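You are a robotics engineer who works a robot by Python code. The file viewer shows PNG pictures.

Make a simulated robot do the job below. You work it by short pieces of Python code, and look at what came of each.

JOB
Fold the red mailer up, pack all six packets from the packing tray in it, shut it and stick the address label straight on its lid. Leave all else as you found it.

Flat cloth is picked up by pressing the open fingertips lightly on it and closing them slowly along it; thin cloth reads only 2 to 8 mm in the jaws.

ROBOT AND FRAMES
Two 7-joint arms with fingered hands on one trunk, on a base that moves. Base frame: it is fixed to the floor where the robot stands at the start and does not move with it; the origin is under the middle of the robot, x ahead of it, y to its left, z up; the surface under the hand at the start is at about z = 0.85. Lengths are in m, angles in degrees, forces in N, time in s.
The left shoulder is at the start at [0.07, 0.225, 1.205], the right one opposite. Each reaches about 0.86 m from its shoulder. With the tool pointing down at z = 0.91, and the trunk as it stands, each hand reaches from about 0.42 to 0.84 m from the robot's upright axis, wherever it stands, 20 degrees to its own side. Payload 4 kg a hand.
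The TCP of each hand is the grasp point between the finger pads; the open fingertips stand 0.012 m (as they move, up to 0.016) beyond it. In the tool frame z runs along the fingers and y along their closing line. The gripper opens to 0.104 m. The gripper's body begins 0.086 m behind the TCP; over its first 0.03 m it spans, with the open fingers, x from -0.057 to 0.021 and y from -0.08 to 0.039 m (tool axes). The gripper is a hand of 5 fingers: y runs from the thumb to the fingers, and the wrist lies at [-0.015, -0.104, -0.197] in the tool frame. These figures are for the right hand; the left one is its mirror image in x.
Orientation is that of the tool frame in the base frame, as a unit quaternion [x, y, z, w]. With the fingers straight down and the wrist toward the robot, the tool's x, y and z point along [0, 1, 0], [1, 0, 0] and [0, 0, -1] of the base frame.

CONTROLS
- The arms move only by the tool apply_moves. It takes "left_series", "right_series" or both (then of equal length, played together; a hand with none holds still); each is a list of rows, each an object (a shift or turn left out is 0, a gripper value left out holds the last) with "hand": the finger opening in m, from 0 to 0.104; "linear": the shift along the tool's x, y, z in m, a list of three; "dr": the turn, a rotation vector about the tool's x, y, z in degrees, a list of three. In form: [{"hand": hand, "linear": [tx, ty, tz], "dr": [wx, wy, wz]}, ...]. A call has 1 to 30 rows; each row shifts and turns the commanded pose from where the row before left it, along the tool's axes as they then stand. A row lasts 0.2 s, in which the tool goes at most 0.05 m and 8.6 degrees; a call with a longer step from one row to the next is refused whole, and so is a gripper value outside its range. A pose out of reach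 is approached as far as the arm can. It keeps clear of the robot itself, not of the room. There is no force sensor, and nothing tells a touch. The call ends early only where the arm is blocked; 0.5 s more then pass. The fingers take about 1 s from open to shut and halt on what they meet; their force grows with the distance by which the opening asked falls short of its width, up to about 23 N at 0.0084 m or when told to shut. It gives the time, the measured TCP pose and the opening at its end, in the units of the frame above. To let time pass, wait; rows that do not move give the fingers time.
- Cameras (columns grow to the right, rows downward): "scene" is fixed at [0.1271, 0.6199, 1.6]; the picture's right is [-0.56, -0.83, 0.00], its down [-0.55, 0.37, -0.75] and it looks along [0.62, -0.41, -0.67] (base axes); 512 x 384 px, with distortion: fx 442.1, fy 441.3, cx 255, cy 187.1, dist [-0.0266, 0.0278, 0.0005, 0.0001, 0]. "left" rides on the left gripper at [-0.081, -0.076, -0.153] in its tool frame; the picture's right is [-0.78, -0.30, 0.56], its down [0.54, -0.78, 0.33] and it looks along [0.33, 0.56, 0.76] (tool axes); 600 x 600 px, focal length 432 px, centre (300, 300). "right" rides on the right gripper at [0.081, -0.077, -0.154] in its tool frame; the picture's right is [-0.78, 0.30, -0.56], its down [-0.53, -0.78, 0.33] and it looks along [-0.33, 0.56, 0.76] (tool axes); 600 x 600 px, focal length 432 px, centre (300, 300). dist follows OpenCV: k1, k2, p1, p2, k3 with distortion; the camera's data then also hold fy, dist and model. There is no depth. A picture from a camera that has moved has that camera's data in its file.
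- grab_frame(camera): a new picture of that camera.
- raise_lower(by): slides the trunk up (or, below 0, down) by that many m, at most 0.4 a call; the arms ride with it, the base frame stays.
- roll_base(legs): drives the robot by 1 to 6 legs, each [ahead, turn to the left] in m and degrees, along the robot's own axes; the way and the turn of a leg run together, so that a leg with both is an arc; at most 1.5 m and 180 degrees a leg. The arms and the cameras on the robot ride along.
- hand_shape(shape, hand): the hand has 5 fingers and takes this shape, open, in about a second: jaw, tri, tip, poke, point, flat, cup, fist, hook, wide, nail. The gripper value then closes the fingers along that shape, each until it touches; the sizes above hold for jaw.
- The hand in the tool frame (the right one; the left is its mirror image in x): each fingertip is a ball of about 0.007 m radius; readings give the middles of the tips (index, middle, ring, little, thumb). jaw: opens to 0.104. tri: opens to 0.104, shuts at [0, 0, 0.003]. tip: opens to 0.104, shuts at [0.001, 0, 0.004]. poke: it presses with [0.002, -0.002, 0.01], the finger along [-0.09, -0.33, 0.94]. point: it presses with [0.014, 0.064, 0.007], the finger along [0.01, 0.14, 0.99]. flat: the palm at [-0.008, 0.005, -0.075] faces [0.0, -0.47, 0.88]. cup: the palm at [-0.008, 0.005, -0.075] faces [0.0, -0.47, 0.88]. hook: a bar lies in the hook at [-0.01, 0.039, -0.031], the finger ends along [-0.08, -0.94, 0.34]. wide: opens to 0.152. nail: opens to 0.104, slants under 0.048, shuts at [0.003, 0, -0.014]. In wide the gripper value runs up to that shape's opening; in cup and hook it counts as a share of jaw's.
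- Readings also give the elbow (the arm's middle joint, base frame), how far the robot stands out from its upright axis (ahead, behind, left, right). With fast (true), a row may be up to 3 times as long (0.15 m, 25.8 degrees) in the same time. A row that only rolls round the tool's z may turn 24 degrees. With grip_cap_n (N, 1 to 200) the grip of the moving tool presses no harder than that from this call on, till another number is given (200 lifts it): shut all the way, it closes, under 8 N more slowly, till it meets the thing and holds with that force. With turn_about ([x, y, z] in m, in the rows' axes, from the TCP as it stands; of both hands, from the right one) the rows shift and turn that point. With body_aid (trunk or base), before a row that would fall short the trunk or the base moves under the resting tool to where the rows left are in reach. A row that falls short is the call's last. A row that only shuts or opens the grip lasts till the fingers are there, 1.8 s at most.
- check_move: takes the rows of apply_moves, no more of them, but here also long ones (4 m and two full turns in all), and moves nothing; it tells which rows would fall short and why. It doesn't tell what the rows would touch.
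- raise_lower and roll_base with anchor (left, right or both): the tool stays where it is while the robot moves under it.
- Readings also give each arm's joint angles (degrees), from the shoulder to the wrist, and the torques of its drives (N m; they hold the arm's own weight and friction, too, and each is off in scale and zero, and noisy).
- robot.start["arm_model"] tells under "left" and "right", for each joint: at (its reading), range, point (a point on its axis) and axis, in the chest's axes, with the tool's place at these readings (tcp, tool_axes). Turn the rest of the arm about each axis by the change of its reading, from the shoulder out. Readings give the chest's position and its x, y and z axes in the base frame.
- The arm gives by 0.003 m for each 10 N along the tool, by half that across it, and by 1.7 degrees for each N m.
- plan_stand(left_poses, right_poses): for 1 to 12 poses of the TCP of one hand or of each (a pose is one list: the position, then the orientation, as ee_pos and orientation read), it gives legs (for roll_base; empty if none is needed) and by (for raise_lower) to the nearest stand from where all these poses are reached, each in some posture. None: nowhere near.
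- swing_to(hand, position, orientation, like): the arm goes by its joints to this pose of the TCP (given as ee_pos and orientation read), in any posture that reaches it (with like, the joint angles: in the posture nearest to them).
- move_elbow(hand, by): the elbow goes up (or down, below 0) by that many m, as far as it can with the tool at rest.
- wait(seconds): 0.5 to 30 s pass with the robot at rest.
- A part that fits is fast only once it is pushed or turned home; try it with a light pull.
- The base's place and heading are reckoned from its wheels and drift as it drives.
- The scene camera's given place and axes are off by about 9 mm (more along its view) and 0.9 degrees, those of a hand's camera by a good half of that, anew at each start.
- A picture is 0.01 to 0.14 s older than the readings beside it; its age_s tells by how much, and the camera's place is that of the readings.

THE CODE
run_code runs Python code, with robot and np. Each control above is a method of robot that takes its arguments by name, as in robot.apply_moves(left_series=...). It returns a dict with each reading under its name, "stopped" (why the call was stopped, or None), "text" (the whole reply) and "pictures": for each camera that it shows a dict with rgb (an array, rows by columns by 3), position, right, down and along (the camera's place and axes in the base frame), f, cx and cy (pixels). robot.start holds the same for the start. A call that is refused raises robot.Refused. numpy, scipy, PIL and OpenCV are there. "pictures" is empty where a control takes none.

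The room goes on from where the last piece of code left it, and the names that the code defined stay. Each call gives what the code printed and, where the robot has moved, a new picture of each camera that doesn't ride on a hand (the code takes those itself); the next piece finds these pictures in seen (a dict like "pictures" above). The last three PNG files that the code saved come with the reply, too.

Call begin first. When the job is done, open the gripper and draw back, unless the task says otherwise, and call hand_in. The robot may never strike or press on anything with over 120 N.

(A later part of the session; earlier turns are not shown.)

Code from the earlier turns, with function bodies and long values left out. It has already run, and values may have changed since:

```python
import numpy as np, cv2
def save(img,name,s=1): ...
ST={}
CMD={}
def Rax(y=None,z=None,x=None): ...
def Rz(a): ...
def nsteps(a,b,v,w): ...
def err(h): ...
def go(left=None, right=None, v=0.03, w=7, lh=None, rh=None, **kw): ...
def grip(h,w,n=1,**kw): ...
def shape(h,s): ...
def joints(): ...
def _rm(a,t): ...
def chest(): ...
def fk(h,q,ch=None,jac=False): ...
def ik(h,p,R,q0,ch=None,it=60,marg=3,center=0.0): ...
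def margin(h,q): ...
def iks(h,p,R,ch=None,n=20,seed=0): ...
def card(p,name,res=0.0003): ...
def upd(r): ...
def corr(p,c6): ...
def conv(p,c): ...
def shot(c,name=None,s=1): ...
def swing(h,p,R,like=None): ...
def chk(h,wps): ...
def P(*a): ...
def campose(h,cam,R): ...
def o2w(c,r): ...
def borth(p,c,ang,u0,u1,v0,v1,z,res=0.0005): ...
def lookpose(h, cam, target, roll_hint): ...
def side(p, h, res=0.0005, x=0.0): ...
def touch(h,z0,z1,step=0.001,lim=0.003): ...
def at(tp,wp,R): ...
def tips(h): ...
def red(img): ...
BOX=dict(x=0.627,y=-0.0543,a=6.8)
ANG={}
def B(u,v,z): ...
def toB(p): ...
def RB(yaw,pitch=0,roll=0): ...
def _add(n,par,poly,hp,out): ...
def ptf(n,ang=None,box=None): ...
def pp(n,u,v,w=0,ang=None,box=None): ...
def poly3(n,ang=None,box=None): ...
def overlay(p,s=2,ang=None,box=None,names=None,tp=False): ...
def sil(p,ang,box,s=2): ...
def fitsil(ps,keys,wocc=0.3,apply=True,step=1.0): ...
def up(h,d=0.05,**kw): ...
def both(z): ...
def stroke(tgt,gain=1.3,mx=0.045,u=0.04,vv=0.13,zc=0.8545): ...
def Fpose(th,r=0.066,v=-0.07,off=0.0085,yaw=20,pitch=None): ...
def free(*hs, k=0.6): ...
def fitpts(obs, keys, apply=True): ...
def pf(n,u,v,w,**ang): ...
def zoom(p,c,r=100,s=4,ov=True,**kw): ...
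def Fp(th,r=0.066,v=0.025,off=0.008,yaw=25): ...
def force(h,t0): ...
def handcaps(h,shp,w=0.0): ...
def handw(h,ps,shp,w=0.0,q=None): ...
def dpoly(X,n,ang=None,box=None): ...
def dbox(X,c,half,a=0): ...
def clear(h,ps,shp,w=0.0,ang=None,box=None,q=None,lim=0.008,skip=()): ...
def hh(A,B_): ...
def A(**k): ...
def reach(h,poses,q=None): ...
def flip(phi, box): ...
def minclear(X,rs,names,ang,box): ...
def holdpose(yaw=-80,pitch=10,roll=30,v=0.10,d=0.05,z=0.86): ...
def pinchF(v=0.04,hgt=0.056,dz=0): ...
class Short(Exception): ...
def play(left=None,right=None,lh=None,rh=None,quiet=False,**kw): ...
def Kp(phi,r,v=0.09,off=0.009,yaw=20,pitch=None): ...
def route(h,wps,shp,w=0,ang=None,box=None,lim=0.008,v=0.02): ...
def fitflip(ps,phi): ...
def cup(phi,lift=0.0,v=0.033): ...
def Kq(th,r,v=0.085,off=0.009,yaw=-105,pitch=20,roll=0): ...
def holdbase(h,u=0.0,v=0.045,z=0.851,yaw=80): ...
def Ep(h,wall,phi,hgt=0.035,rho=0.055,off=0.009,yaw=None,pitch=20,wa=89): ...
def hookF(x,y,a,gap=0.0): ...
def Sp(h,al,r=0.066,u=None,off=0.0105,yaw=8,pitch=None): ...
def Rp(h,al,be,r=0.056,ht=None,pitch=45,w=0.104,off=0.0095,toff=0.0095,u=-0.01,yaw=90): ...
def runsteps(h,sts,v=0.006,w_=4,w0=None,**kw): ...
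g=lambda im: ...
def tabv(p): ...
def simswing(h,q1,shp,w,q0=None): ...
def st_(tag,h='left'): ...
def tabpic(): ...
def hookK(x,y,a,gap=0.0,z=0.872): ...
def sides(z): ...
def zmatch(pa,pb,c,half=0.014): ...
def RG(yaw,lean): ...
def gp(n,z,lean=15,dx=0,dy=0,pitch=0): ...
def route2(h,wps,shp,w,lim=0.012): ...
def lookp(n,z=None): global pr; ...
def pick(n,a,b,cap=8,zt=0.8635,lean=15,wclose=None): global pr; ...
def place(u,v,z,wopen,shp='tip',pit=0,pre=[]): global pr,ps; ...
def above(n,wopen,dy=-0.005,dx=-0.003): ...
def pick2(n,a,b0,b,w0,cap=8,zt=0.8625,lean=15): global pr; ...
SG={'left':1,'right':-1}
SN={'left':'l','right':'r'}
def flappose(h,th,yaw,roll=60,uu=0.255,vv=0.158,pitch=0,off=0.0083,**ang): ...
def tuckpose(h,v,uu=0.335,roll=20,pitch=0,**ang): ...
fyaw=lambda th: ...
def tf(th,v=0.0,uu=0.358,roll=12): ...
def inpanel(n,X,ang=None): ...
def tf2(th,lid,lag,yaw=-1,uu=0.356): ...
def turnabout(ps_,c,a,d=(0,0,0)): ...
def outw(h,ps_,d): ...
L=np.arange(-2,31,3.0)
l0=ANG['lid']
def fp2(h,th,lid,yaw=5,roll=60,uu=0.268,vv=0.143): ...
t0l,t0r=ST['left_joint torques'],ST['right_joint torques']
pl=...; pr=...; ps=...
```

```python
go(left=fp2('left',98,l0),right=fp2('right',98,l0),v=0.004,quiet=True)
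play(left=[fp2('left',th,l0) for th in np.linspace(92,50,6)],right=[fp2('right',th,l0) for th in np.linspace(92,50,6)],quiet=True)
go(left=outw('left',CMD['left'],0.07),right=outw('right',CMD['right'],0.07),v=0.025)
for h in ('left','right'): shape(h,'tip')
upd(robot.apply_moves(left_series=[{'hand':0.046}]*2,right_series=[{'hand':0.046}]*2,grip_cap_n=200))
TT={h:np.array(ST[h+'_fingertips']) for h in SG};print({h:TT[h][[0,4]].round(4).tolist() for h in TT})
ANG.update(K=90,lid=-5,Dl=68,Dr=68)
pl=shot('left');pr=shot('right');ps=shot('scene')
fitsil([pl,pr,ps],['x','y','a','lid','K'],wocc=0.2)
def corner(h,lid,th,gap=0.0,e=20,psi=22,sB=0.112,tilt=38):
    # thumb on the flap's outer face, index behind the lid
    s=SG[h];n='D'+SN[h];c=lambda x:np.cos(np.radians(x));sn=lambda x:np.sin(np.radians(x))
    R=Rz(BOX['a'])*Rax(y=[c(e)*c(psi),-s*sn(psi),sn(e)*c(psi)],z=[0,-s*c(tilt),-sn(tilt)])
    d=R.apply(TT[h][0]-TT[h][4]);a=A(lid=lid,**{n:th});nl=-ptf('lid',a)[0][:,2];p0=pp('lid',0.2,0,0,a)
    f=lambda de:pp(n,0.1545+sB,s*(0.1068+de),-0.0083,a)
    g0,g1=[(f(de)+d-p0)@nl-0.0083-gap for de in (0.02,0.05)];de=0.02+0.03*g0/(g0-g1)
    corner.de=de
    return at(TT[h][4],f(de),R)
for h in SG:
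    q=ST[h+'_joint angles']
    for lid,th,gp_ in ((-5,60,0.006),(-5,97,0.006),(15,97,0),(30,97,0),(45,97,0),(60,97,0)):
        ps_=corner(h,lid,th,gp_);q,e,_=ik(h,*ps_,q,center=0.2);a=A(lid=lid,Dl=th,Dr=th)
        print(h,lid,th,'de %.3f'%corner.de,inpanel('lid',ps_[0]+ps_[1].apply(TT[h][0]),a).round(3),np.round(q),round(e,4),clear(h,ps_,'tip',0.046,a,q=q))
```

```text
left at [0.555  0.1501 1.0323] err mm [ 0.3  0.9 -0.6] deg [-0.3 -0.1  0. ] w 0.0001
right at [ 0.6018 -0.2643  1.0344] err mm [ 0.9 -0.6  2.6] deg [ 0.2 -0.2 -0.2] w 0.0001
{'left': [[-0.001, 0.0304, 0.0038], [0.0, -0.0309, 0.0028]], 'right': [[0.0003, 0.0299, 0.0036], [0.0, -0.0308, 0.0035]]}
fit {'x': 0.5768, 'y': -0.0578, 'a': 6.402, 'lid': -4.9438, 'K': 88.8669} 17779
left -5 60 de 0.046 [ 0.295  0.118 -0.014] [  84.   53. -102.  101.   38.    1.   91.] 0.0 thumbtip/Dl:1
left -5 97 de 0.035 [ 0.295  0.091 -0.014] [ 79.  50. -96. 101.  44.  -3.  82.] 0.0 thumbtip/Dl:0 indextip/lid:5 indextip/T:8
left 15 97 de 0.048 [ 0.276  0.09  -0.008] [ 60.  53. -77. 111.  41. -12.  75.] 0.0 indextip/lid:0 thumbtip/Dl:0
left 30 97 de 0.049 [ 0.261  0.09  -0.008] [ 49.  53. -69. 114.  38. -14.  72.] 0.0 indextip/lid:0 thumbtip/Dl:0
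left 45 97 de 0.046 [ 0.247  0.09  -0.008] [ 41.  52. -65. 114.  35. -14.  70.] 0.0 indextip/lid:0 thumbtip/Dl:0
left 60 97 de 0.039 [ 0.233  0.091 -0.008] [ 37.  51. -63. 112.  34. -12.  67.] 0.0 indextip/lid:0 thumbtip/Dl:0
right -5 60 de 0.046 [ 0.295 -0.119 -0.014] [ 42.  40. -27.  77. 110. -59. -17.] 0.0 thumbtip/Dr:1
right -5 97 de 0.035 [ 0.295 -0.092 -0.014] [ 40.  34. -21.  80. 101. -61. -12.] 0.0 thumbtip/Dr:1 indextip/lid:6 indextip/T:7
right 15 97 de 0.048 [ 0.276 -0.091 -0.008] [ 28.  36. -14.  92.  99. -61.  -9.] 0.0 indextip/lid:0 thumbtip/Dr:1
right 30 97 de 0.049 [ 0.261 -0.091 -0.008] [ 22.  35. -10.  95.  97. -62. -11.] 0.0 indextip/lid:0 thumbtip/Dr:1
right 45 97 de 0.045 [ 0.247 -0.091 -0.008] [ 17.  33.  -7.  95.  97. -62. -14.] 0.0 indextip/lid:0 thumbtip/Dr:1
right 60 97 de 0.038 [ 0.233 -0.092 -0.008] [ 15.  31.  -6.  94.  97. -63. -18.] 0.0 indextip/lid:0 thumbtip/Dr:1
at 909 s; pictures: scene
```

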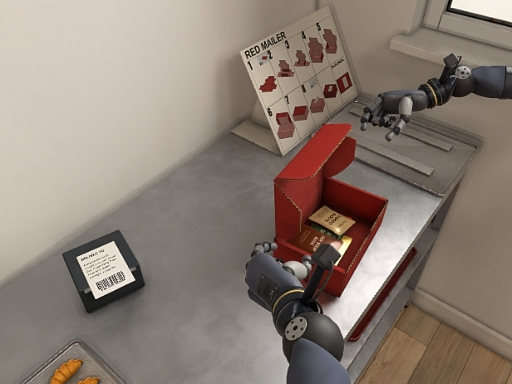

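```python
upd(robot.move_elbow(hand='left',by=-0.1));joints()
ee=lambda lid:np.interp(lid,[-5,40],[12,22])
cn=lambda h,lid,th,gap=0.0:corner(h,lid,th,gap,e=ee(lid))
l0=-5
wl=[outw('left',cn('left',l0,60,0.008),0.05),cn('left',l0,55,0.008)];wr=[outw('right',cn('right',l0,60,0.008),0.05),cn('right',l0,55,0.008)]
route2('left',wl,'tip',0.046,lim=0.004);route2('right',wr,'tip',0.046,lim=0.004)
go(left=wl[0],right=wr[0],v=0.025,w=6);free('left','right')
go(left=wl[1],right=wr[1],v=0.015)
t0l,t0r=ST['left_joint torques'],ST['right_joint torques']
TH=np.linspace(60,99,9)
play(left=[cn('left',l0,th,0.005) for th in TH],right=[cn('right',l0,th,0.005) for th in TH])
print(force('left',t0l).round(1),force('right',t0r).round(1))
ANG.update(Dl=95,Dr=95)
pl=shot('left');pr=shot('right')
save(np.hstack([overlay(pl,2),overlay(pr,2)]),'r',0.6);joints()
```

```text
L [16.9, 60.2, -29.6, 124.9, 48.9, -32.4, 84.0] elb [0.1813 0.5065 1.0831]
R [40.1, 72.2, -50.7, 96.4, 133.1, -32.8, 5.0] elb [ 0.2039 -0.5333  1.1632]
0 [ 40.  52. -42. 103.  86. -31.  26.] e 0.0
1 [ 41.  45. -42. 103.  73. -33.  36.] e 0.0
left every row is in reach
0 [ 40.  35. -11.  72.  98. -71. -12.] e 0.0
1 [ 38.  33. -13.  79.  95. -67.  -7.] e 0.0
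right every row is in reach
left at [0.6384 0.1328 1.0564] err mm [ 1.4 -0.1  0.5] deg [ 0.  -0.1  0.2] w 0.046
right at [ 0.6784 -0.231   1.0562] err mm [ 0.4 -0.2 -0.1] deg [-0.1  0.1 -0.1] w 0.0455
left at [0.6414 0.0889 1.0545] err mm [-0.5  0.6 -1.4] deg [ 0.1  0.  -0.2] w 0.046
right at [ 0.6724 -0.1858  1.0563] err mm [-0.5  0.4 -0. ] deg [-0.1  0.1 -0.1] w 0.0455
left at [0.6428 0.0549 1.0557] err mm [-0.   1.1 -0.6] deg [ 0.1  0.2 -0.4] w 0.0458
right at [ 0.667  -0.1531  1.058 ] err mm [ 0.8 -0.4  1.4] deg [-0.1  0.2 -0.1] w 0.0449
[-2.9  3.9 -0.1] [-1.8 -3.7  0.9]
L [44.8, 42.2, -48.5, 103.3, 65.6, -31.4, 44.1] elb [0.3058 0.4374 1.0739]
R [53.0, 49.5, -52.1, 83.1, 122.4, -41.9, -10.7] elb [ 0.3118 -0.4639  1.1202]
at 916 s; pictures: scene, r.png
```

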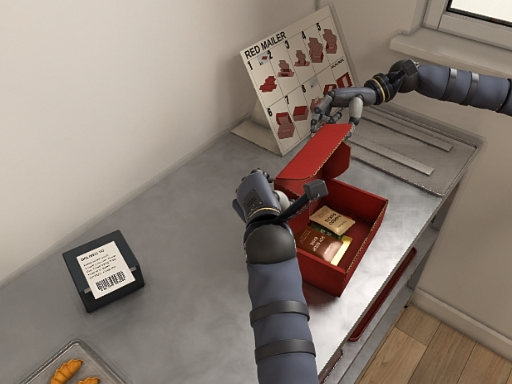

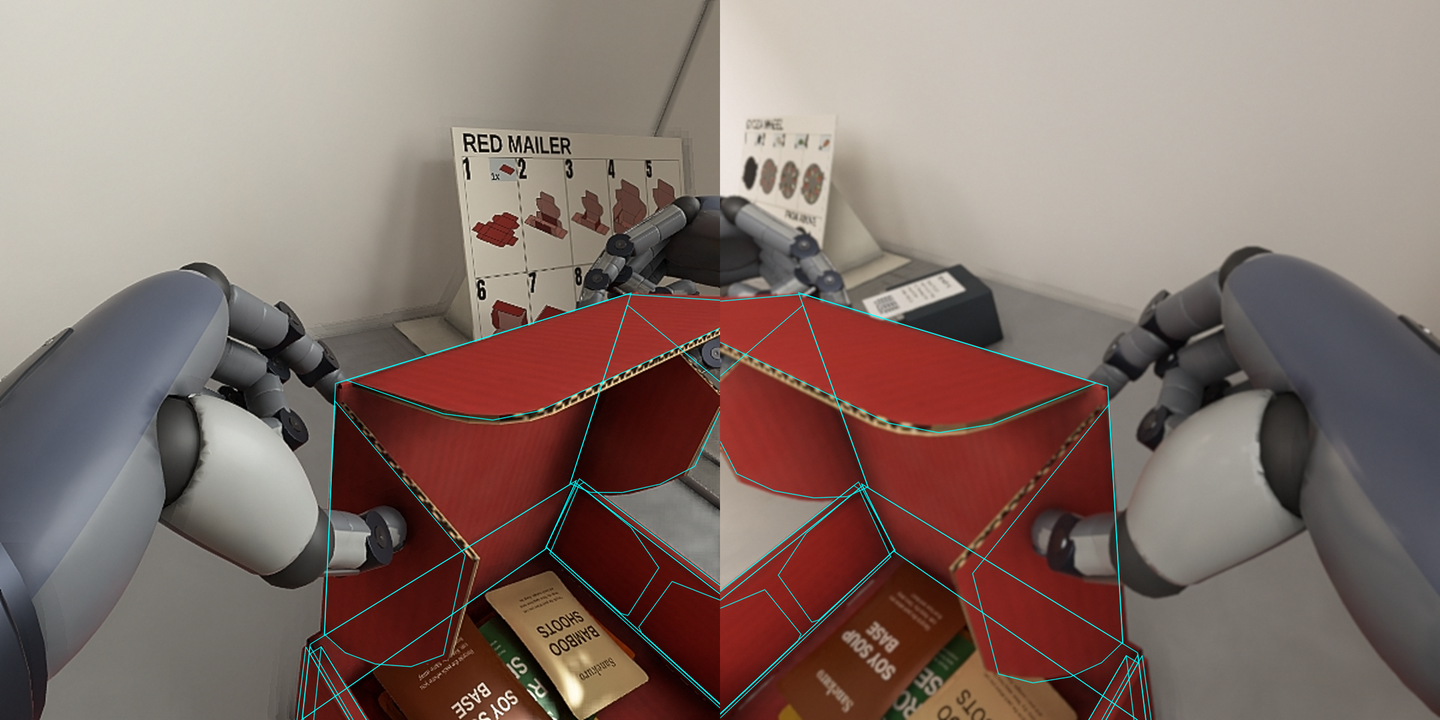

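```python
def tilt(l1,l2,th=96,step=3):
    global pl,pr,ps
    L=np.linspace(l1,l2,int(abs(l2-l1)/step)+1)
    play(left=[cn('left',l,th) for l in L],right=[cn('right',l,th) for l in L])
    print(force('left',t0l).round(1),force('right',t0r).round(1))
    ANG.update(lid=l2-3,Dl=97,Dr=97)
    pl=shot('left');pr=shot('right');ps=shot('scene')
    fitsil([pl,pr,ps],['x','y','a','lid','K'],wocc=0.2)
    for h in SG: print(inpanel('D'+SN[h],tips(h)[4]).round(4),inpanel('lid',tips(h)[0]).round(4))
    save(np.hstack([overlay(pl,2),overlay(pr,2)]),'r',0.6)
tilt(-5,22)
```

```text
left at [0.5834 0.0483 1.0277] err mm [-0.4  1.4 -1.4] deg [-0.1  0.4 -0. ] w 0.0432
right at [ 0.6065 -0.1592  1.0312] err mm [-0.6 -0.1  1.6] deg [-0.   0.3 -0.2] w 0.0469
[2.8 0.5 2.2] [4.8 2.2 0.8]
fit {'x': 0.5696, 'y': -0.059, 'a': 8.1132, 'lid': 8.06, 'K': 95.2963} 12946
[ 0.2542  0.1487 -0.0097] [ 0.2622  0.0933 -0.0076]
[ 0.2583 -0.1575 -0.0095] [ 0.2669 -0.0938 -0.0063]
at 919 s; pictures: scene, r.png
```

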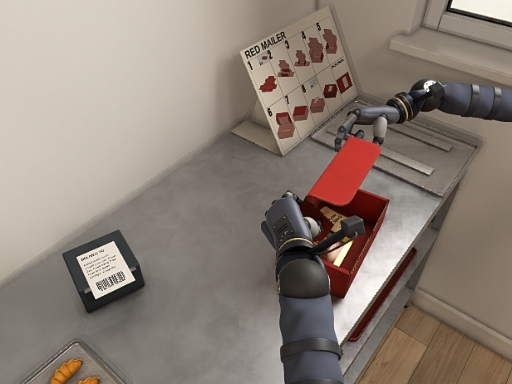

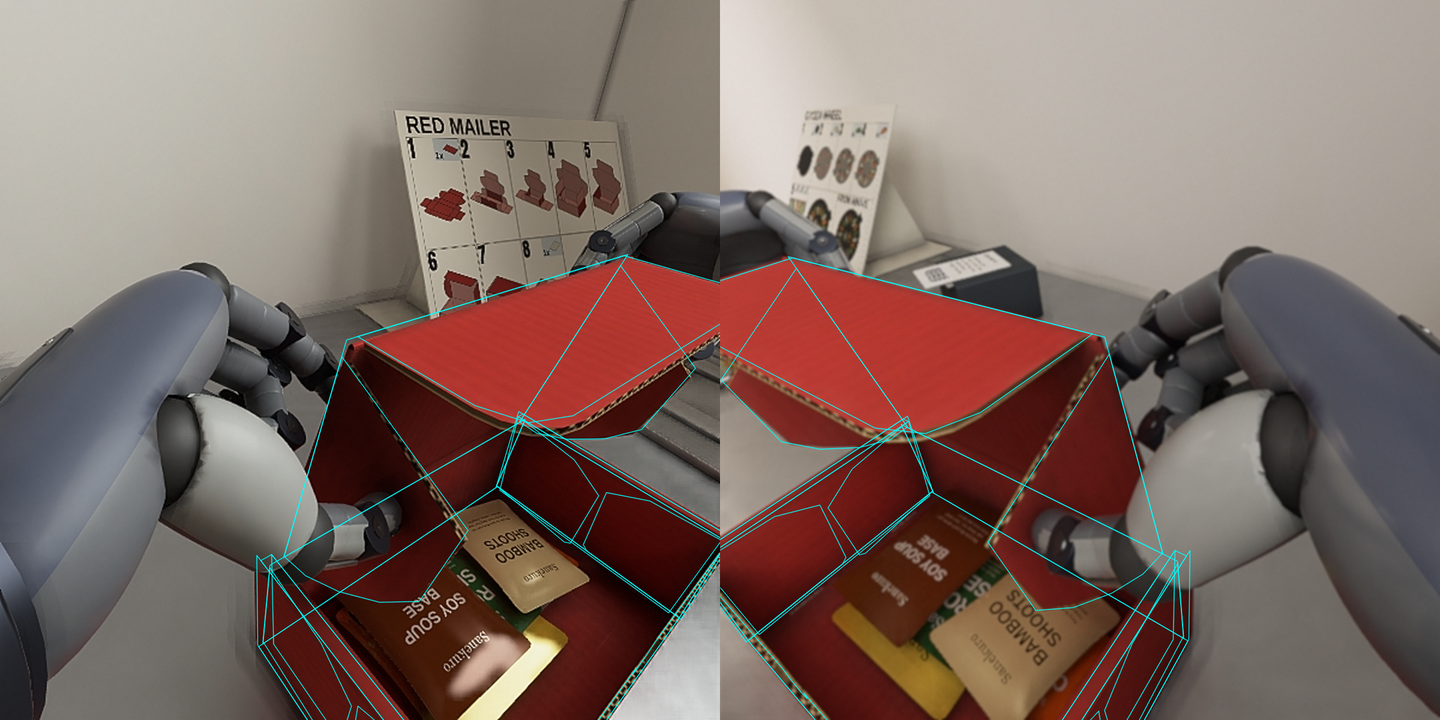

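```python
a=zoom(pl,pf('K',0.1545,-0.11,0)+P(-0.02,0,0),60,6,ov=False);b=zoom(pr,pf('K',0.1545,0.11,0)+P(-0.02,0,0),60,6,ov=False)
save(g(np.hstack([a,b])) if callable(g) else np.hstack([a,b]),'z')
save(overlay(ps,4)[400:1260,900:1640],'s')
```

```text
zoom origin 390 302 scale 6
zoom origin 73 306 scale 6
at 919 s; pictures: z.png, s.png
```

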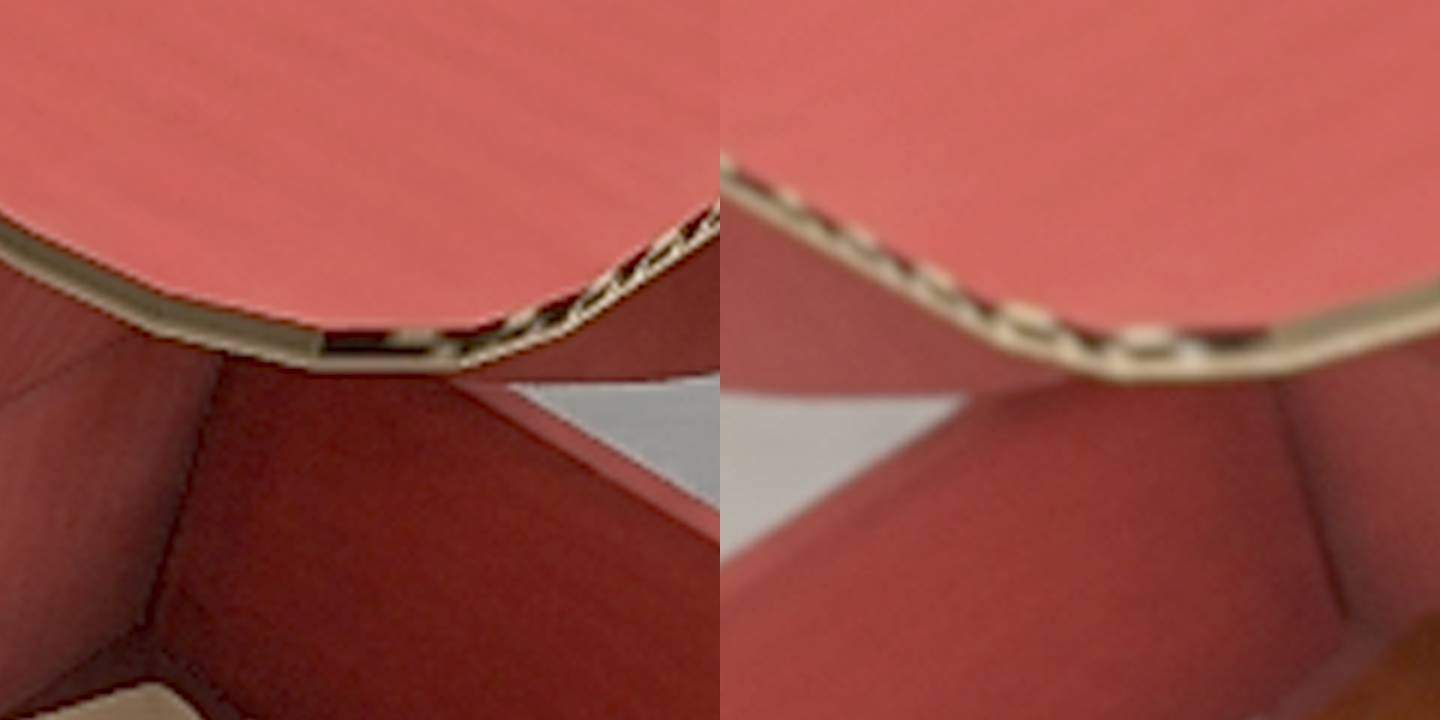

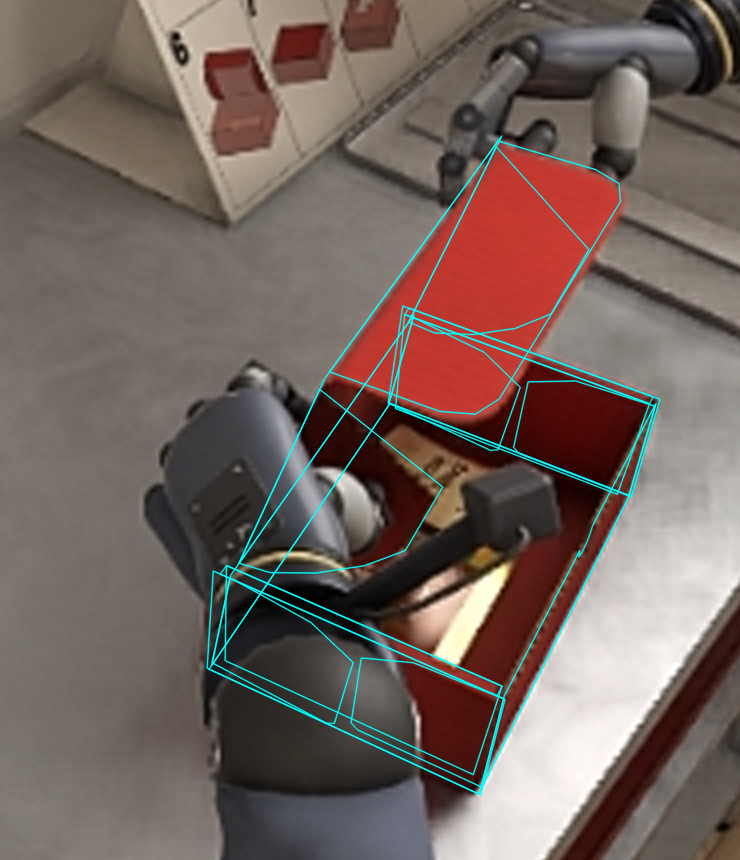

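```python
ANG.update(K=91,lid=14)
fitsil([pl,pr,ps],['x','y','a','lid','T'],wocc=0.2)
def tiltto(l2,th=96,a=None,v=0.005):
    global pl,pr,ps
    a0=BOX['a']
    if a is not None: BOX['a']=a
    L=np.linspace(ANG['lid']+10,l2,4)
    go(left=[cn('left',l,th) for l in L],right=[cn('right',l,th) for l in L],v=v)
    BOX['a']=a0
    print(force('left',t0l).round(1),force('right',t0r).round(1))
    ANG.update(lid=l2-6,Dl=97,Dr=97)
    pl=shot('left');pr=shot('right');ps=shot('scene')
    fitsil([pl,pr,ps],['x','y','a','lid','T'],wocc=0.2)
    for h in SG: print(inpanel('D'+SN[h],tips(h)[4]).round(4),inpanel('lid',tips(h)[0]).round(4))
    save(np.hstack([overlay(pl,2),overlay(pr,2)]),'r',0.6);save(overlay(ps,4)[400:1260,900:1640],'s')
tiltto(40,a=6.8)
```

```text
fit {'x': 0.5682, 'y': -0.0594, 'a': 8.3399, 'lid': 14.0131, 'T': 74.5442} 13627
left at [0.5481 0.0428 0.9967] err mm [-0.3  1.  -0.2] deg [-0.   0.3 -0. ] w 0.0397
right at [ 0.5724 -0.1634  1.0002] err mm [-0.6 -0.5  2.7] deg [ 0.3 -0.1 -0. ] w 0.0466
[3.6 1.7 3.5] [6.7 3.  3.1]
fit {'x': 0.5605, 'y': -0.0602, 'a': 9.0739, 'lid': 35.8562, 'T': 70.9279} 14212
[ 0.2556  0.1493 -0.0093] [ 0.2437  0.0908 -0.0073]
[ 0.2642 -0.1579 -0.0098] [ 0.2512 -0.0925 -0.0058]
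at 923 s; pictures: scene, r.png, s.png
```

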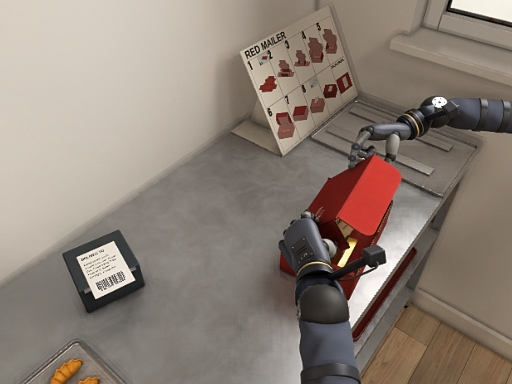

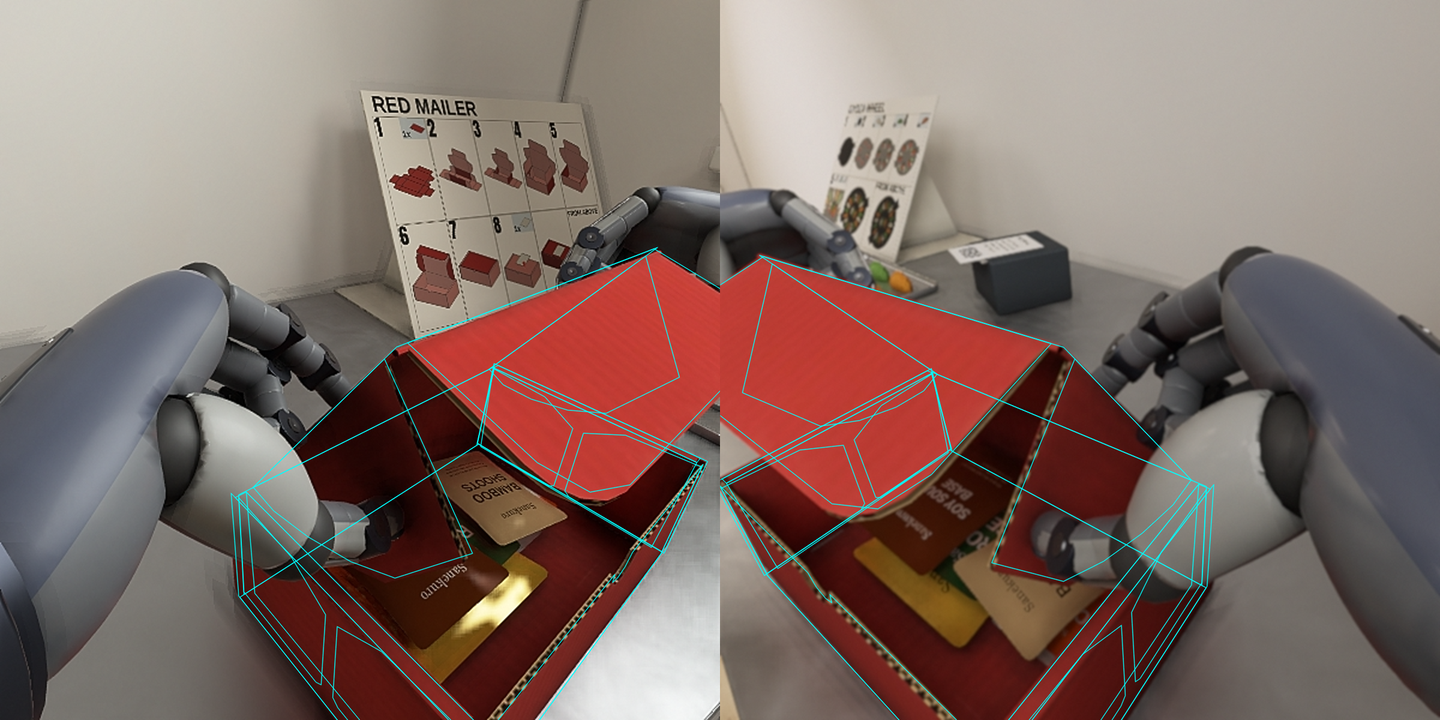

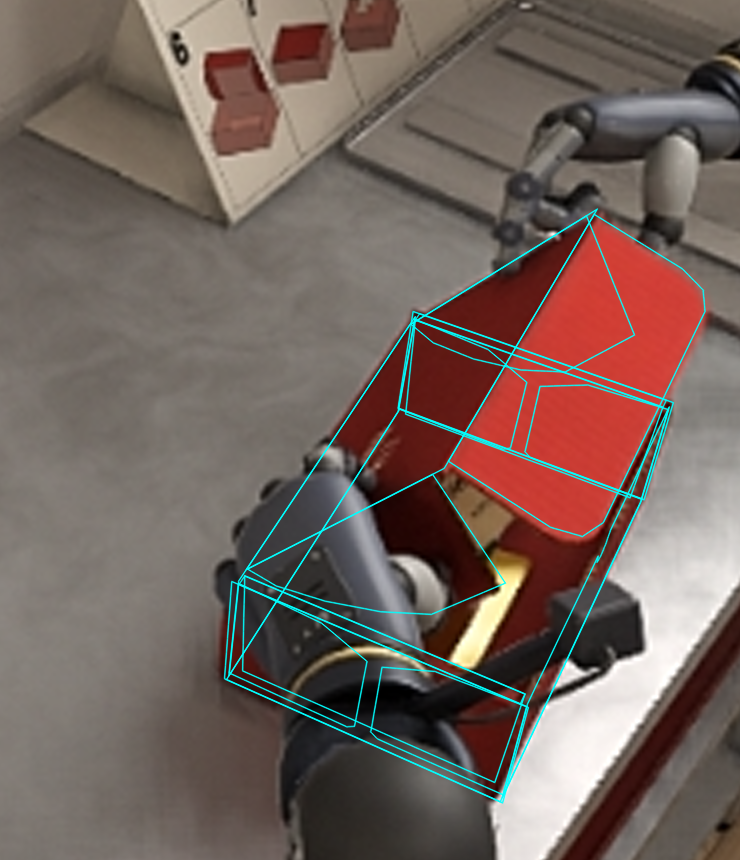

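```python
ANG['T']=73
for h in SG:
    ps_=cn(h,62,95);print(corner.de,clear(h,ps_,'tip',0.046,A(lid=62,Dl=95,Dr=95)))
tiltto(62,th=95,a=7.5)
```

```text
0.03672615793373918 indextip/lid:0 thumbtip/Dl:0
0.036507798831708946 indextip/lid:1 thumbtip/Dr:1
left at [0.5296 0.0419 0.9638] err mm [-2.2  0.5  2.8] deg [-0.2 -0.2 -0.5] w 0.0398
right at [ 0.5587 -0.1664  0.9631] err mm [-0.4 -0.   1.5] deg [ 0.4 -0.1 -0. ] w 0.0473
[ 6.7 -0.4  5.6] [ 8.2  2.9 -0. ]
fit {'x': 0.561, 'y': -0.0593, 'a': 8.5627, 'lid': 60.7519, 'T': 70.7766} 16975
[ 0.2644  0.1419 -0.0095] [ 0.2339  0.0918 -0.0071]
[ 0.2702 -0.1457 -0.0106] [ 0.2344 -0.0938 -0.0067]
at 925 s; pictures: scene, r.png, s.png
```

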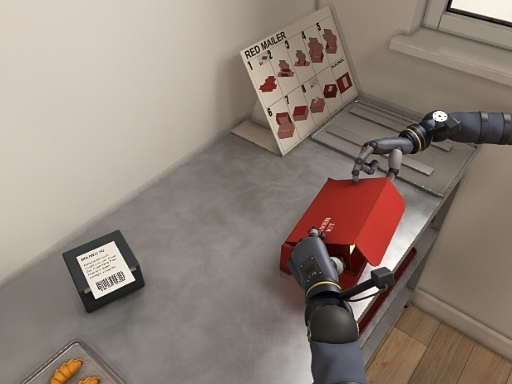

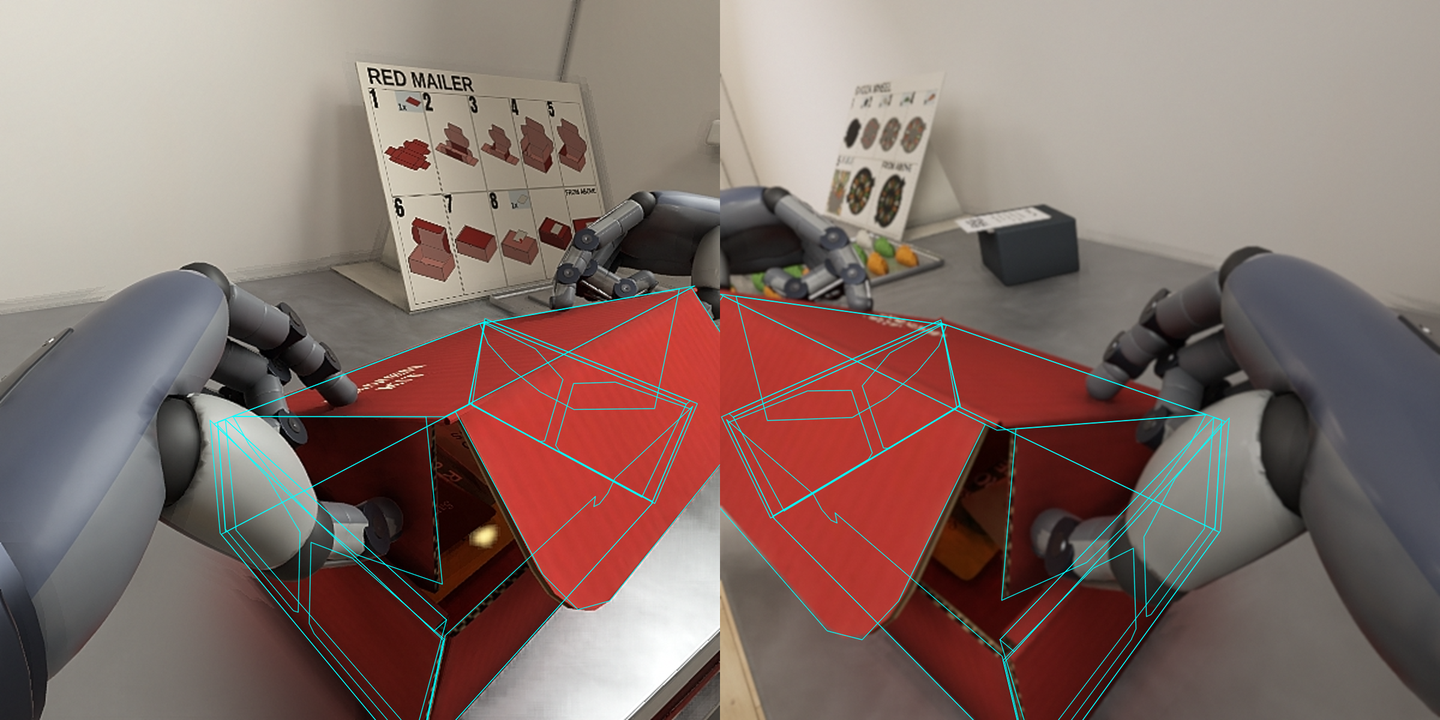

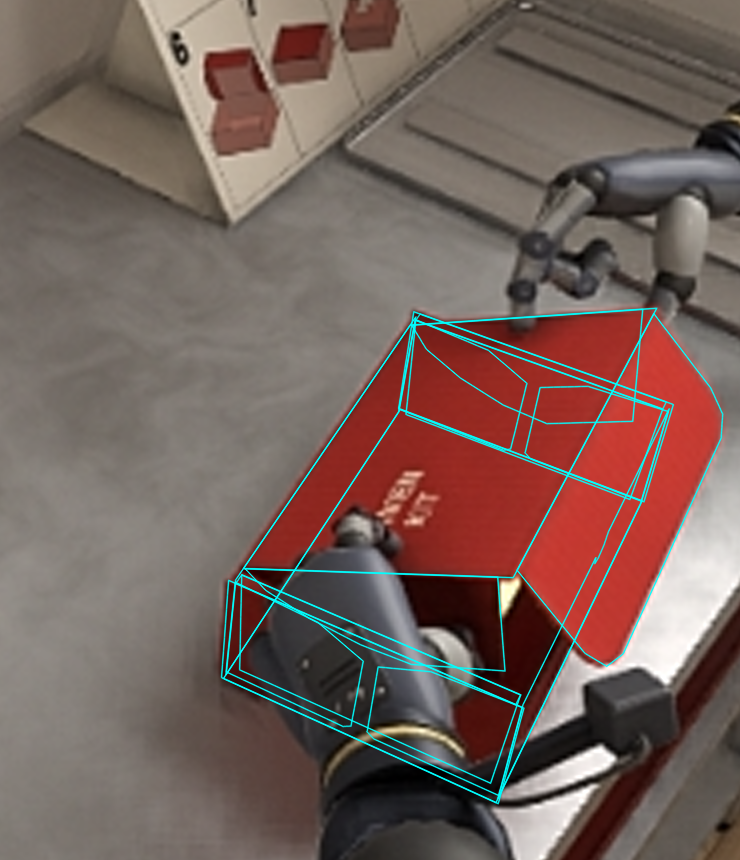

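```python
go(left=outw('left',CMD['left'],0.008),right=outw('right',CMD['right'],0.008),v=0.003)
def sh(h,d): return (CMD[h][0]+Rz(BOX['a']).apply(d),CMD[h][1])
go(left=sh('left',[0.010,0,0.02]),right=sh('right',[0.010,0,0.02]),v=0.005)
pl=shot('left');pr=shot('right');ps=shot('scene')
ANG.update(lid=52,Dl=90,Dr=90,T=72)
fitsil([pl,pr,ps],['x','y','a','lid','T'],wocc=0.2)
for h in SG: print(inpanel('D'+SN[h],tips(h)[4]).round(4),inpanel('lid',tips(h)[0]).round(4))
save(np.hstack([overlay(pl,2),overlay(pr,2)]),'r',0.6)
```

```text
left at [0.5291 0.0488 0.9613] err mm [-1.6 -0.5  0.3] deg [-0.1  0.1 -0.4] w 0.0414
right at [ 0.5593 -0.1724  0.9637] err mm [-1.1  1.8  2.1] deg [ 0.3  0.  -0.1] w 0.0466
left at [0.5389 0.051  0.9806] err mm [-1.6  0.2 -0.4] deg [ 0.   0.4 -0.3] w 0.0437
right at [ 0.5703 -0.1721  0.9822] err mm [0.1 0.6 0.6] deg [ 0.3  0.  -0.1] w 0.0467
fit {'x': 0.5611, 'y': -0.058, 'a': 9.6923, 'lid': 46.9079, 'T': 68.8064} 14115
[ 0.2574  0.1502 -0.0126] [ 0.234   0.0977 -0.0092]
[ 0.2635 -0.1534 -0.0134] [ 0.2403 -0.1028 -0.0071]
at 928 s; pictures: scene, r.png
```

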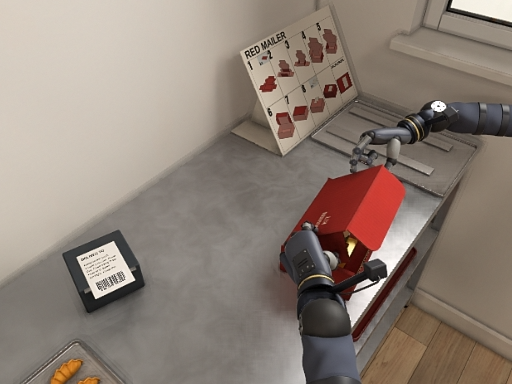

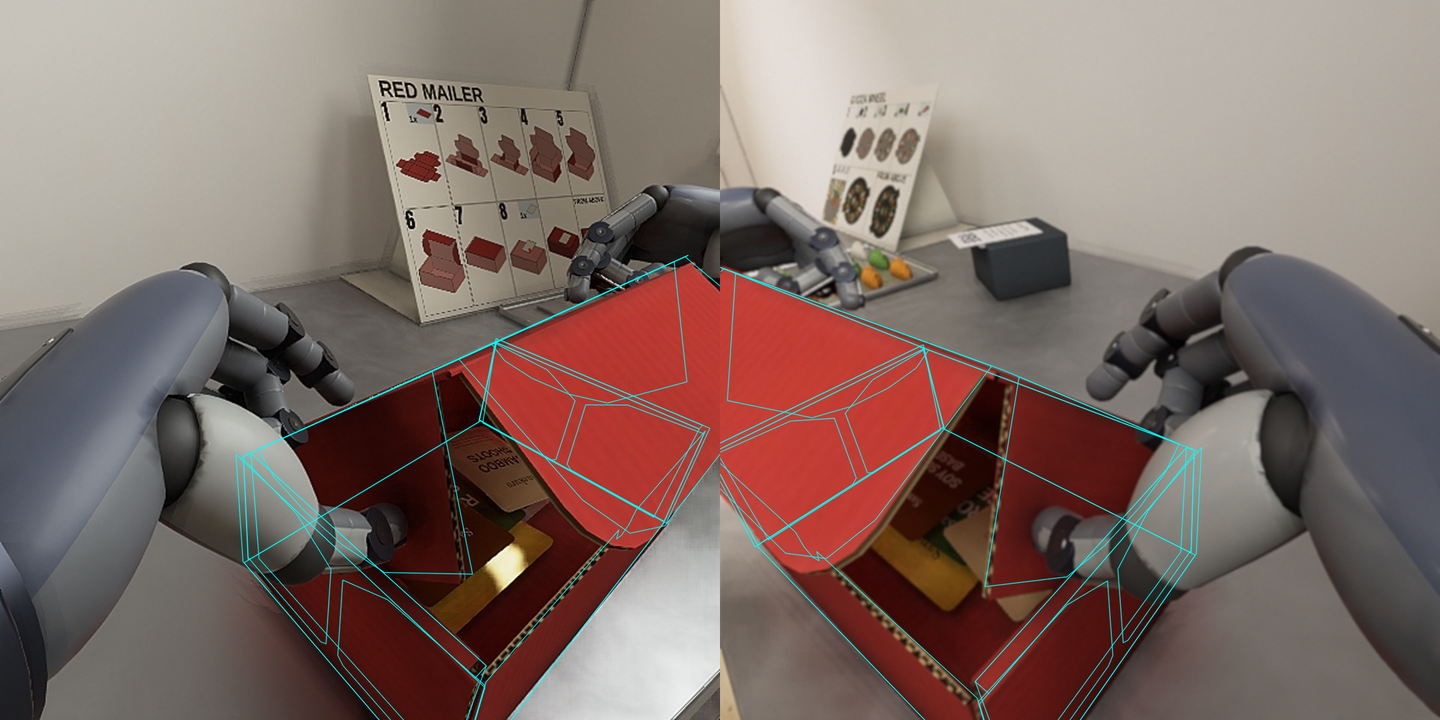

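```python
go(left=sh('left',[0.018,0,0.014]),right=sh('right',[0.018,0,0.014]),v=0.005)
go(left=sh('left',[0.01,0.06,0.01]),right=sh('right',[0.01,-0.06,0.01]),v=0.01)
pl=shot('left');pr=shot('right');ps=shot('scene')
ANG.update(lid=44,Dl=88,Dr=88,T=72)
fitsil([pl,pr,ps],['x','y','a','lid','T','K'],wocc=0.2)
save(overlay(pl,2),'l');save(overlay(pr,2),'r',0.8)
```

```text
left at [0.5576 0.0562 0.9952] err mm [-0.6  2.4  0.2] deg [-0.   0.1 -0.3] w 0.0437
right at [ 0.5873 -0.1691  0.9969] err mm [-0.7  0.6  1.3] deg [ 0.3 -0.  -0. ] w 0.0467
left at [0.5574 0.1151 1.0053] err mm [-0.6  0.5  0.3] deg [-0.   0.2 -0.1] w 0.0437
right at [ 0.6071 -0.226   1.0058] err mm [-0.9  1.2  0.2] deg [ 0.2  0.1 -0.2] w 0.0467
fit {'x': 0.5604, 'y': -0.0585, 'a': 8.3969, 'lid': 50.3943, 'T': 67.9964, 'K': 88.8036} 11404
at 932 s; pictures: scene, l.png, r.png
```

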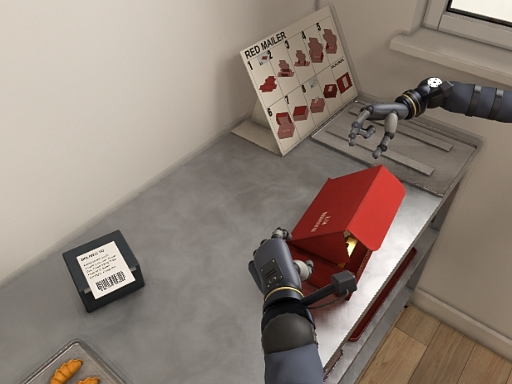

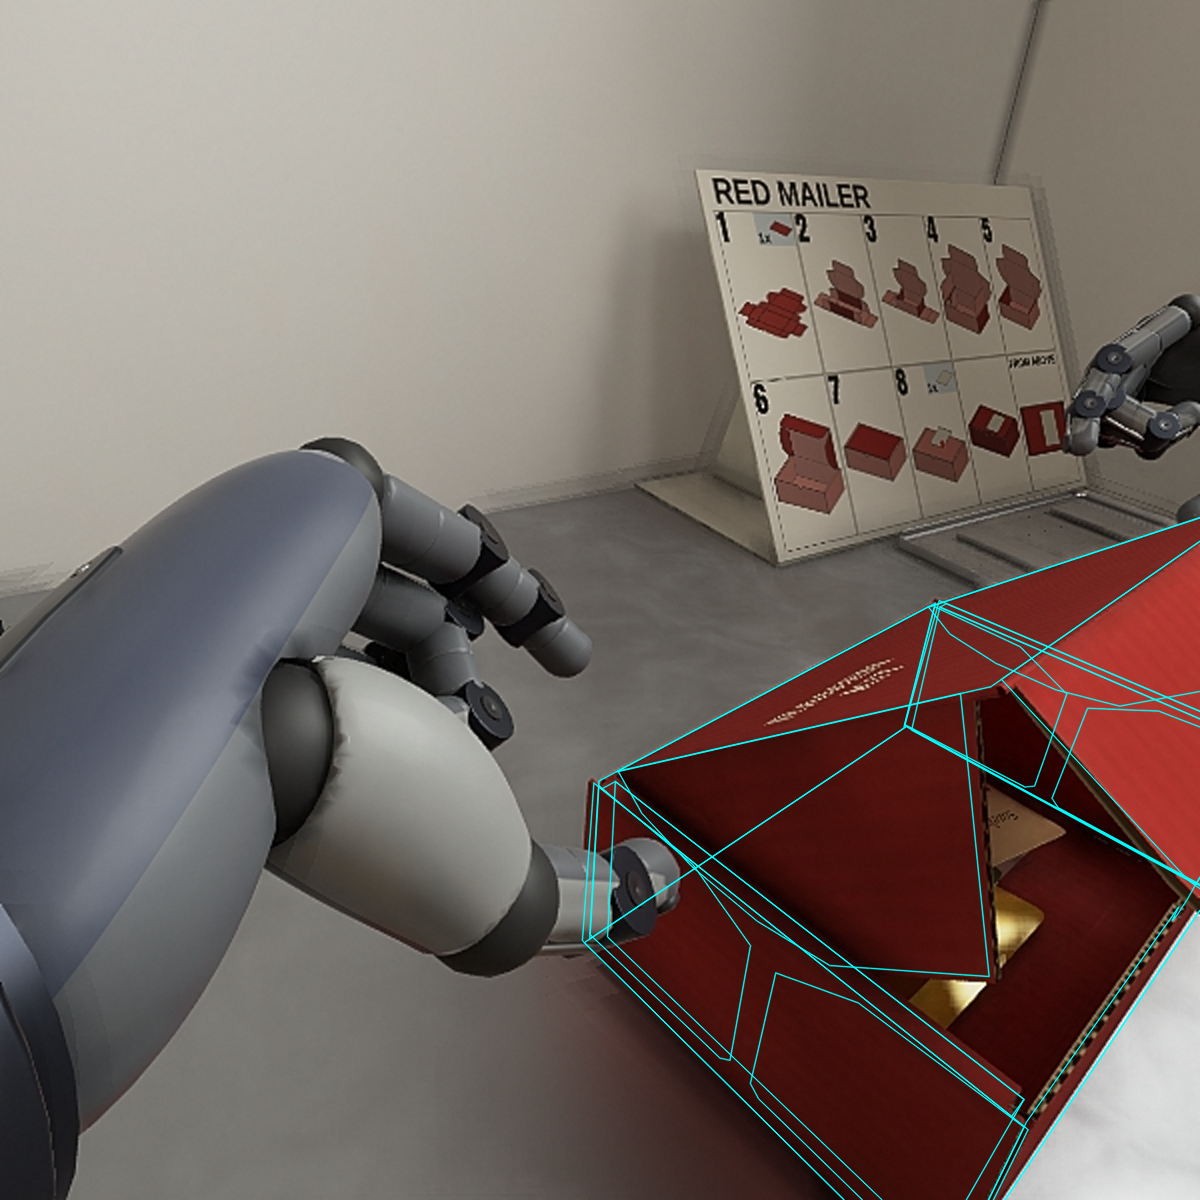

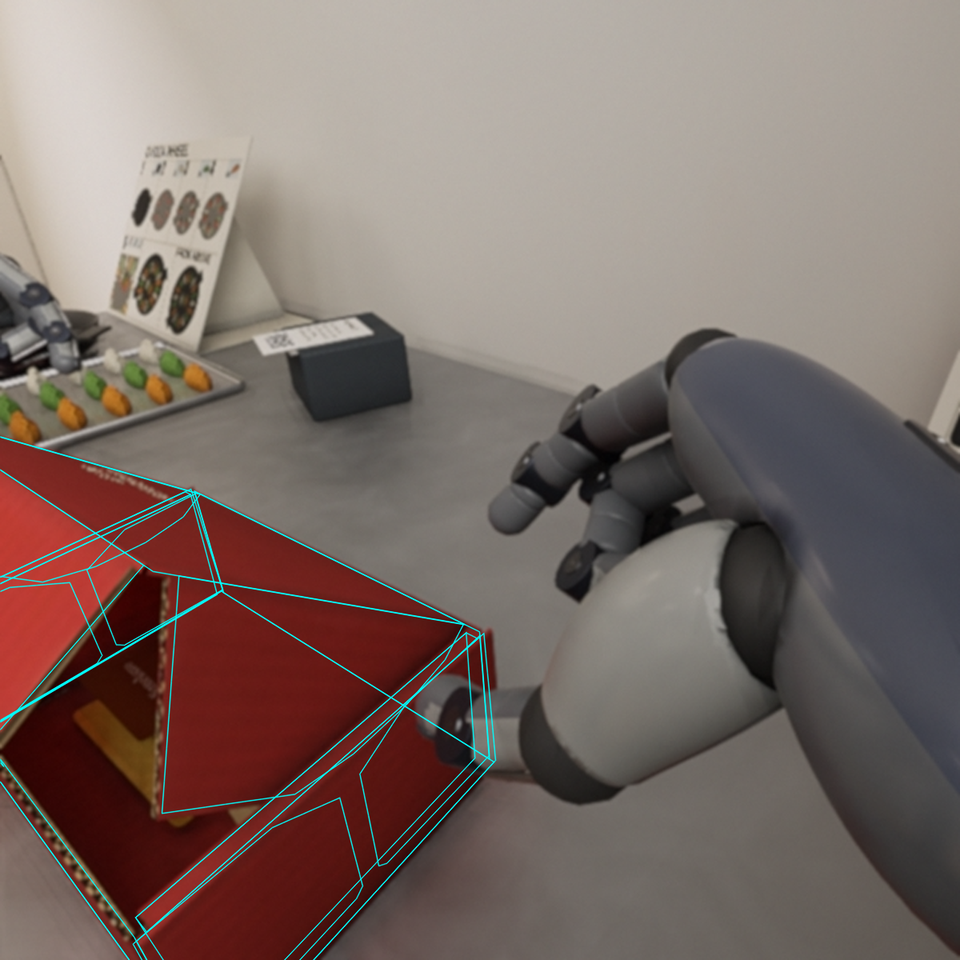

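```python
def frontpose(h,gap=0.0,dx=0,da=0,z=0.885,v=0.098):
    s=SG[h];R=Rz(BOX['a'])*Rax(y=[1,0,0.35],z=[0.3,-s*0.72,-0.62])
    ps_=at(TT[h][0],B(-0.0763-0.0083-gap,s*v,z),R)
    return turnabout(ps_,B(0,0,0),da,(dx,0,0))
W_={}
for h in SG:
    f=frontpose(h,0.015)
    W_[h]=[sh(h,[-0.05,SG[h]*0.02,0]),(outw(h,f,0.09)[0]+P(0,0,0.03),f[1]),outw(h,f,0.05),f]
    route2(h,W_[h]+[frontpose(h,0.0)],'tip',0.046,lim=0.006)
```

```text
0 [ 29.  70. -56. 124.  65.  -4.  41.] e 0.0
1 [-36.  30. -15. 134.  -0. -16.  59.] e 0.0
2 [-32.  24. -22. 127. -12. -15.  65.] e 0.0
3 [-27.  19. -31. 125. -25. -20.  73.] e 0.0
  seg 4 [0.433 0.024 0.875] index/F:-8 indextip/F:-6 index/Sl:-5 index/Fel:-5 index/Il:-2 indextip/Il:0 indextip/Fel:1
4 [-23.  21. -32. 124. -26. -22.  77.] e 0.0
left every row is in reach
0 [ 14.  39.   3.  90. 107. -73. -23.] e 0.0
1 [-20.  20.  25. 111.  93. -61. -25.] e 0.0
2 [-22.  17.  19. 111.  90. -56. -29.] e 0.0
3 [-25.  18.  11. 116.  86. -47. -25.] e 0.0
  seg 4 [ 0.463 -0.173  0.876] index/F:-8 indextip/F:-6 index/Sr:-6 index/Fer:-5 index/Ir:-2 indextip/Ir:0 indextip/Fer:2
4 [-22.  19.   9. 114.  85. -46. -24.] e 0.0
right every row is in reach
at 932 s; pictures: scene
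```

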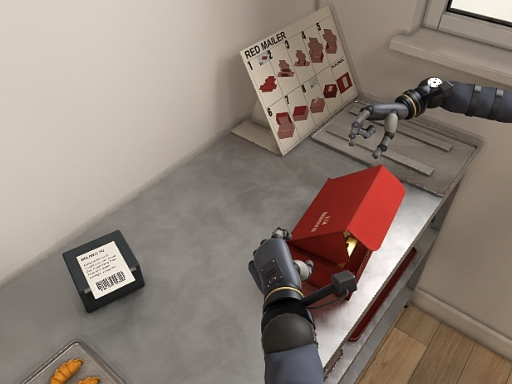

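```python
def sidepose(h,gap=0.0,z=0.892,u=0.0):
    s=SG[h];R=Rz(BOX['a'])*Rax(y=[1,0,0],z=[0,-s*np.cos(np.radians(40)),-np.sin(np.radians(40))])
    return at(0.5*(TT[h][0]+TT[h][4]),B(u,s*(0.1193+0.007+gap),z),R)
for h in SG: route2(h,[sidepose(h,0.04),sidepose(h,0.002)],'tip',0.046,lim=0.005)
go(left=sidepose('left',0.04),right=sidepose('right',0.04),v=0.025);free('left','right')
go(left=sidepose('left',0.008),right=sidepose('right',0.008),v=0.012)
t0l,t0r=ST['left_joint torques'],ST['right_joint torques']
go(left=sidepose('left',-0.004),right=sidepose('right',-0.004),v=0.004)
print(force('left',t0l).round(1),force('right',t0r).round(1))
for h in SG: print(toB(tips(h))[[0,4]].round(4))
```

```text
0 [  8.  44. -33. 116.  35. -35.  70.] e 0.0
  seg 1 [0.541 0.071 0.894] indextip/Sl:2 thumbtip/Sl:3 indextip/Kel:5
1 [  9.  36. -34. 115.  29. -40.  70.] e 0.0
left every row is in reach
0 [ 12.  38.  -9.  89.  87. -58.   5.] e 0.0
  seg 1 [ 0.58  -0.188  0.894] indextip/Sr:2 thumbtip/Sr:3 indextip/Ker:5
1 [ 12.  37. -12.  94.  82. -55.  10.] e 0.0
right every row is in reach
left at [0.534  0.1103 0.8923] err mm [-1.9  1.4 -1.4] deg [-0.   0.1 -0.2] w 0.0437
right at [ 0.5835 -0.2245  0.8959] err mm [-2.1  1.2  1.7] deg [ 0.1 -0.2  0. ] w 0.047
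left at [0.5408 0.077  0.8939] err mm [ 0.2 -0.2  0.2] deg [-0.1  0.2 -0.3] w 0.0437
right at [ 0.5822 -0.1937  0.8951] err mm [1.4 0.4 0.9] deg [ 0.2 -0.3  0.1] w 0.047
left at [0.5414 0.0685 0.895 ] err mm [-0.9  3.1  1.3] deg [ 0.4  0.1 -0.1] w 0.0441
right at [ 0.582  -0.1877  0.8956] err mm [ 2.9 -5.5  1.4] deg [-0.4 -0.3 -0.5] w 0.0442
[-4.9 13.1  2.8] [  3.6 -10.5  -0.9]
[[ 0.0304  0.1255  0.892 ]
 [-0.0319  0.1275  0.8912]]
[[ 0.032  -0.1287  0.8915]
 [-0.029  -0.13    0.8909]]
at 936 s; pictures: scene
```

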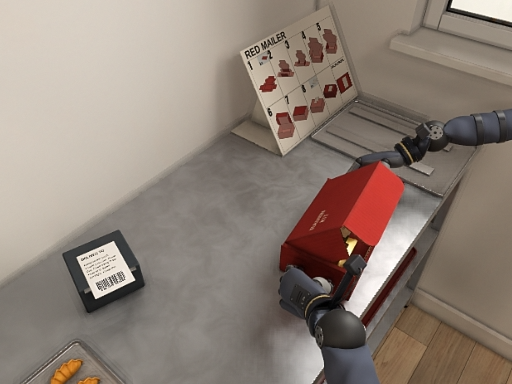

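```python
c=B(0,0,0);n=12
pa={h:[turnabout(CMD[h],c,-8.4*t,(0.05*t,0.01*t,0)) for t in np.arange(1,n+1)/n] for h in SG}
play(left=pa['left'],right=pa['right'])
BOX.update(x=BOX['x']+0.05,y=BOX['y']+0.01,a=0.0)
go(left=sidepose('left',0.01),right=sidepose('right',0.01),v=0.005,quiet=True)
go(left=sidepose('left',0.07,0.95,-0.03),right=sidepose('right',0.07,0.95,-0.03),v=0.02)
pl=shot('left');pr=shot('right');ps=shot('scene')
fitsil([pl,pr,ps],['x','y','a','lid','T','K'],wocc=0.2)
save(overlay(pl,2),'l');save(overlay(pr,2),'r',0.8)
```

```text
left at [0.6123 0.082  0.8934] err mm [ 1.7  5.3 -0.3] deg [ 0.6 -0.   0.1] w 0.0466
right at [ 0.6116 -0.1789  0.8961] err mm [ 0.8 -5.3  1.9] deg [-0.3  0.1  0. ] w 0.0474
left at [0.58   0.1502 0.9525] err mm [-0.7 -0.5  0.8] deg [-0.  -0.1  0.2] w 0.0463
right at [ 0.5814 -0.2456  0.9532] err mm [0.6 2.  1. ] deg [0.  0.1 0.2] w 0.0459
fit {'x': 0.6114, 'y': -0.0477, 'a': -0.0576, 'lid': 46.7282, 'T': 69.5336, 'K': 88.8811} 13454
at 941 s; pictures: scene, l.png, r.png
```

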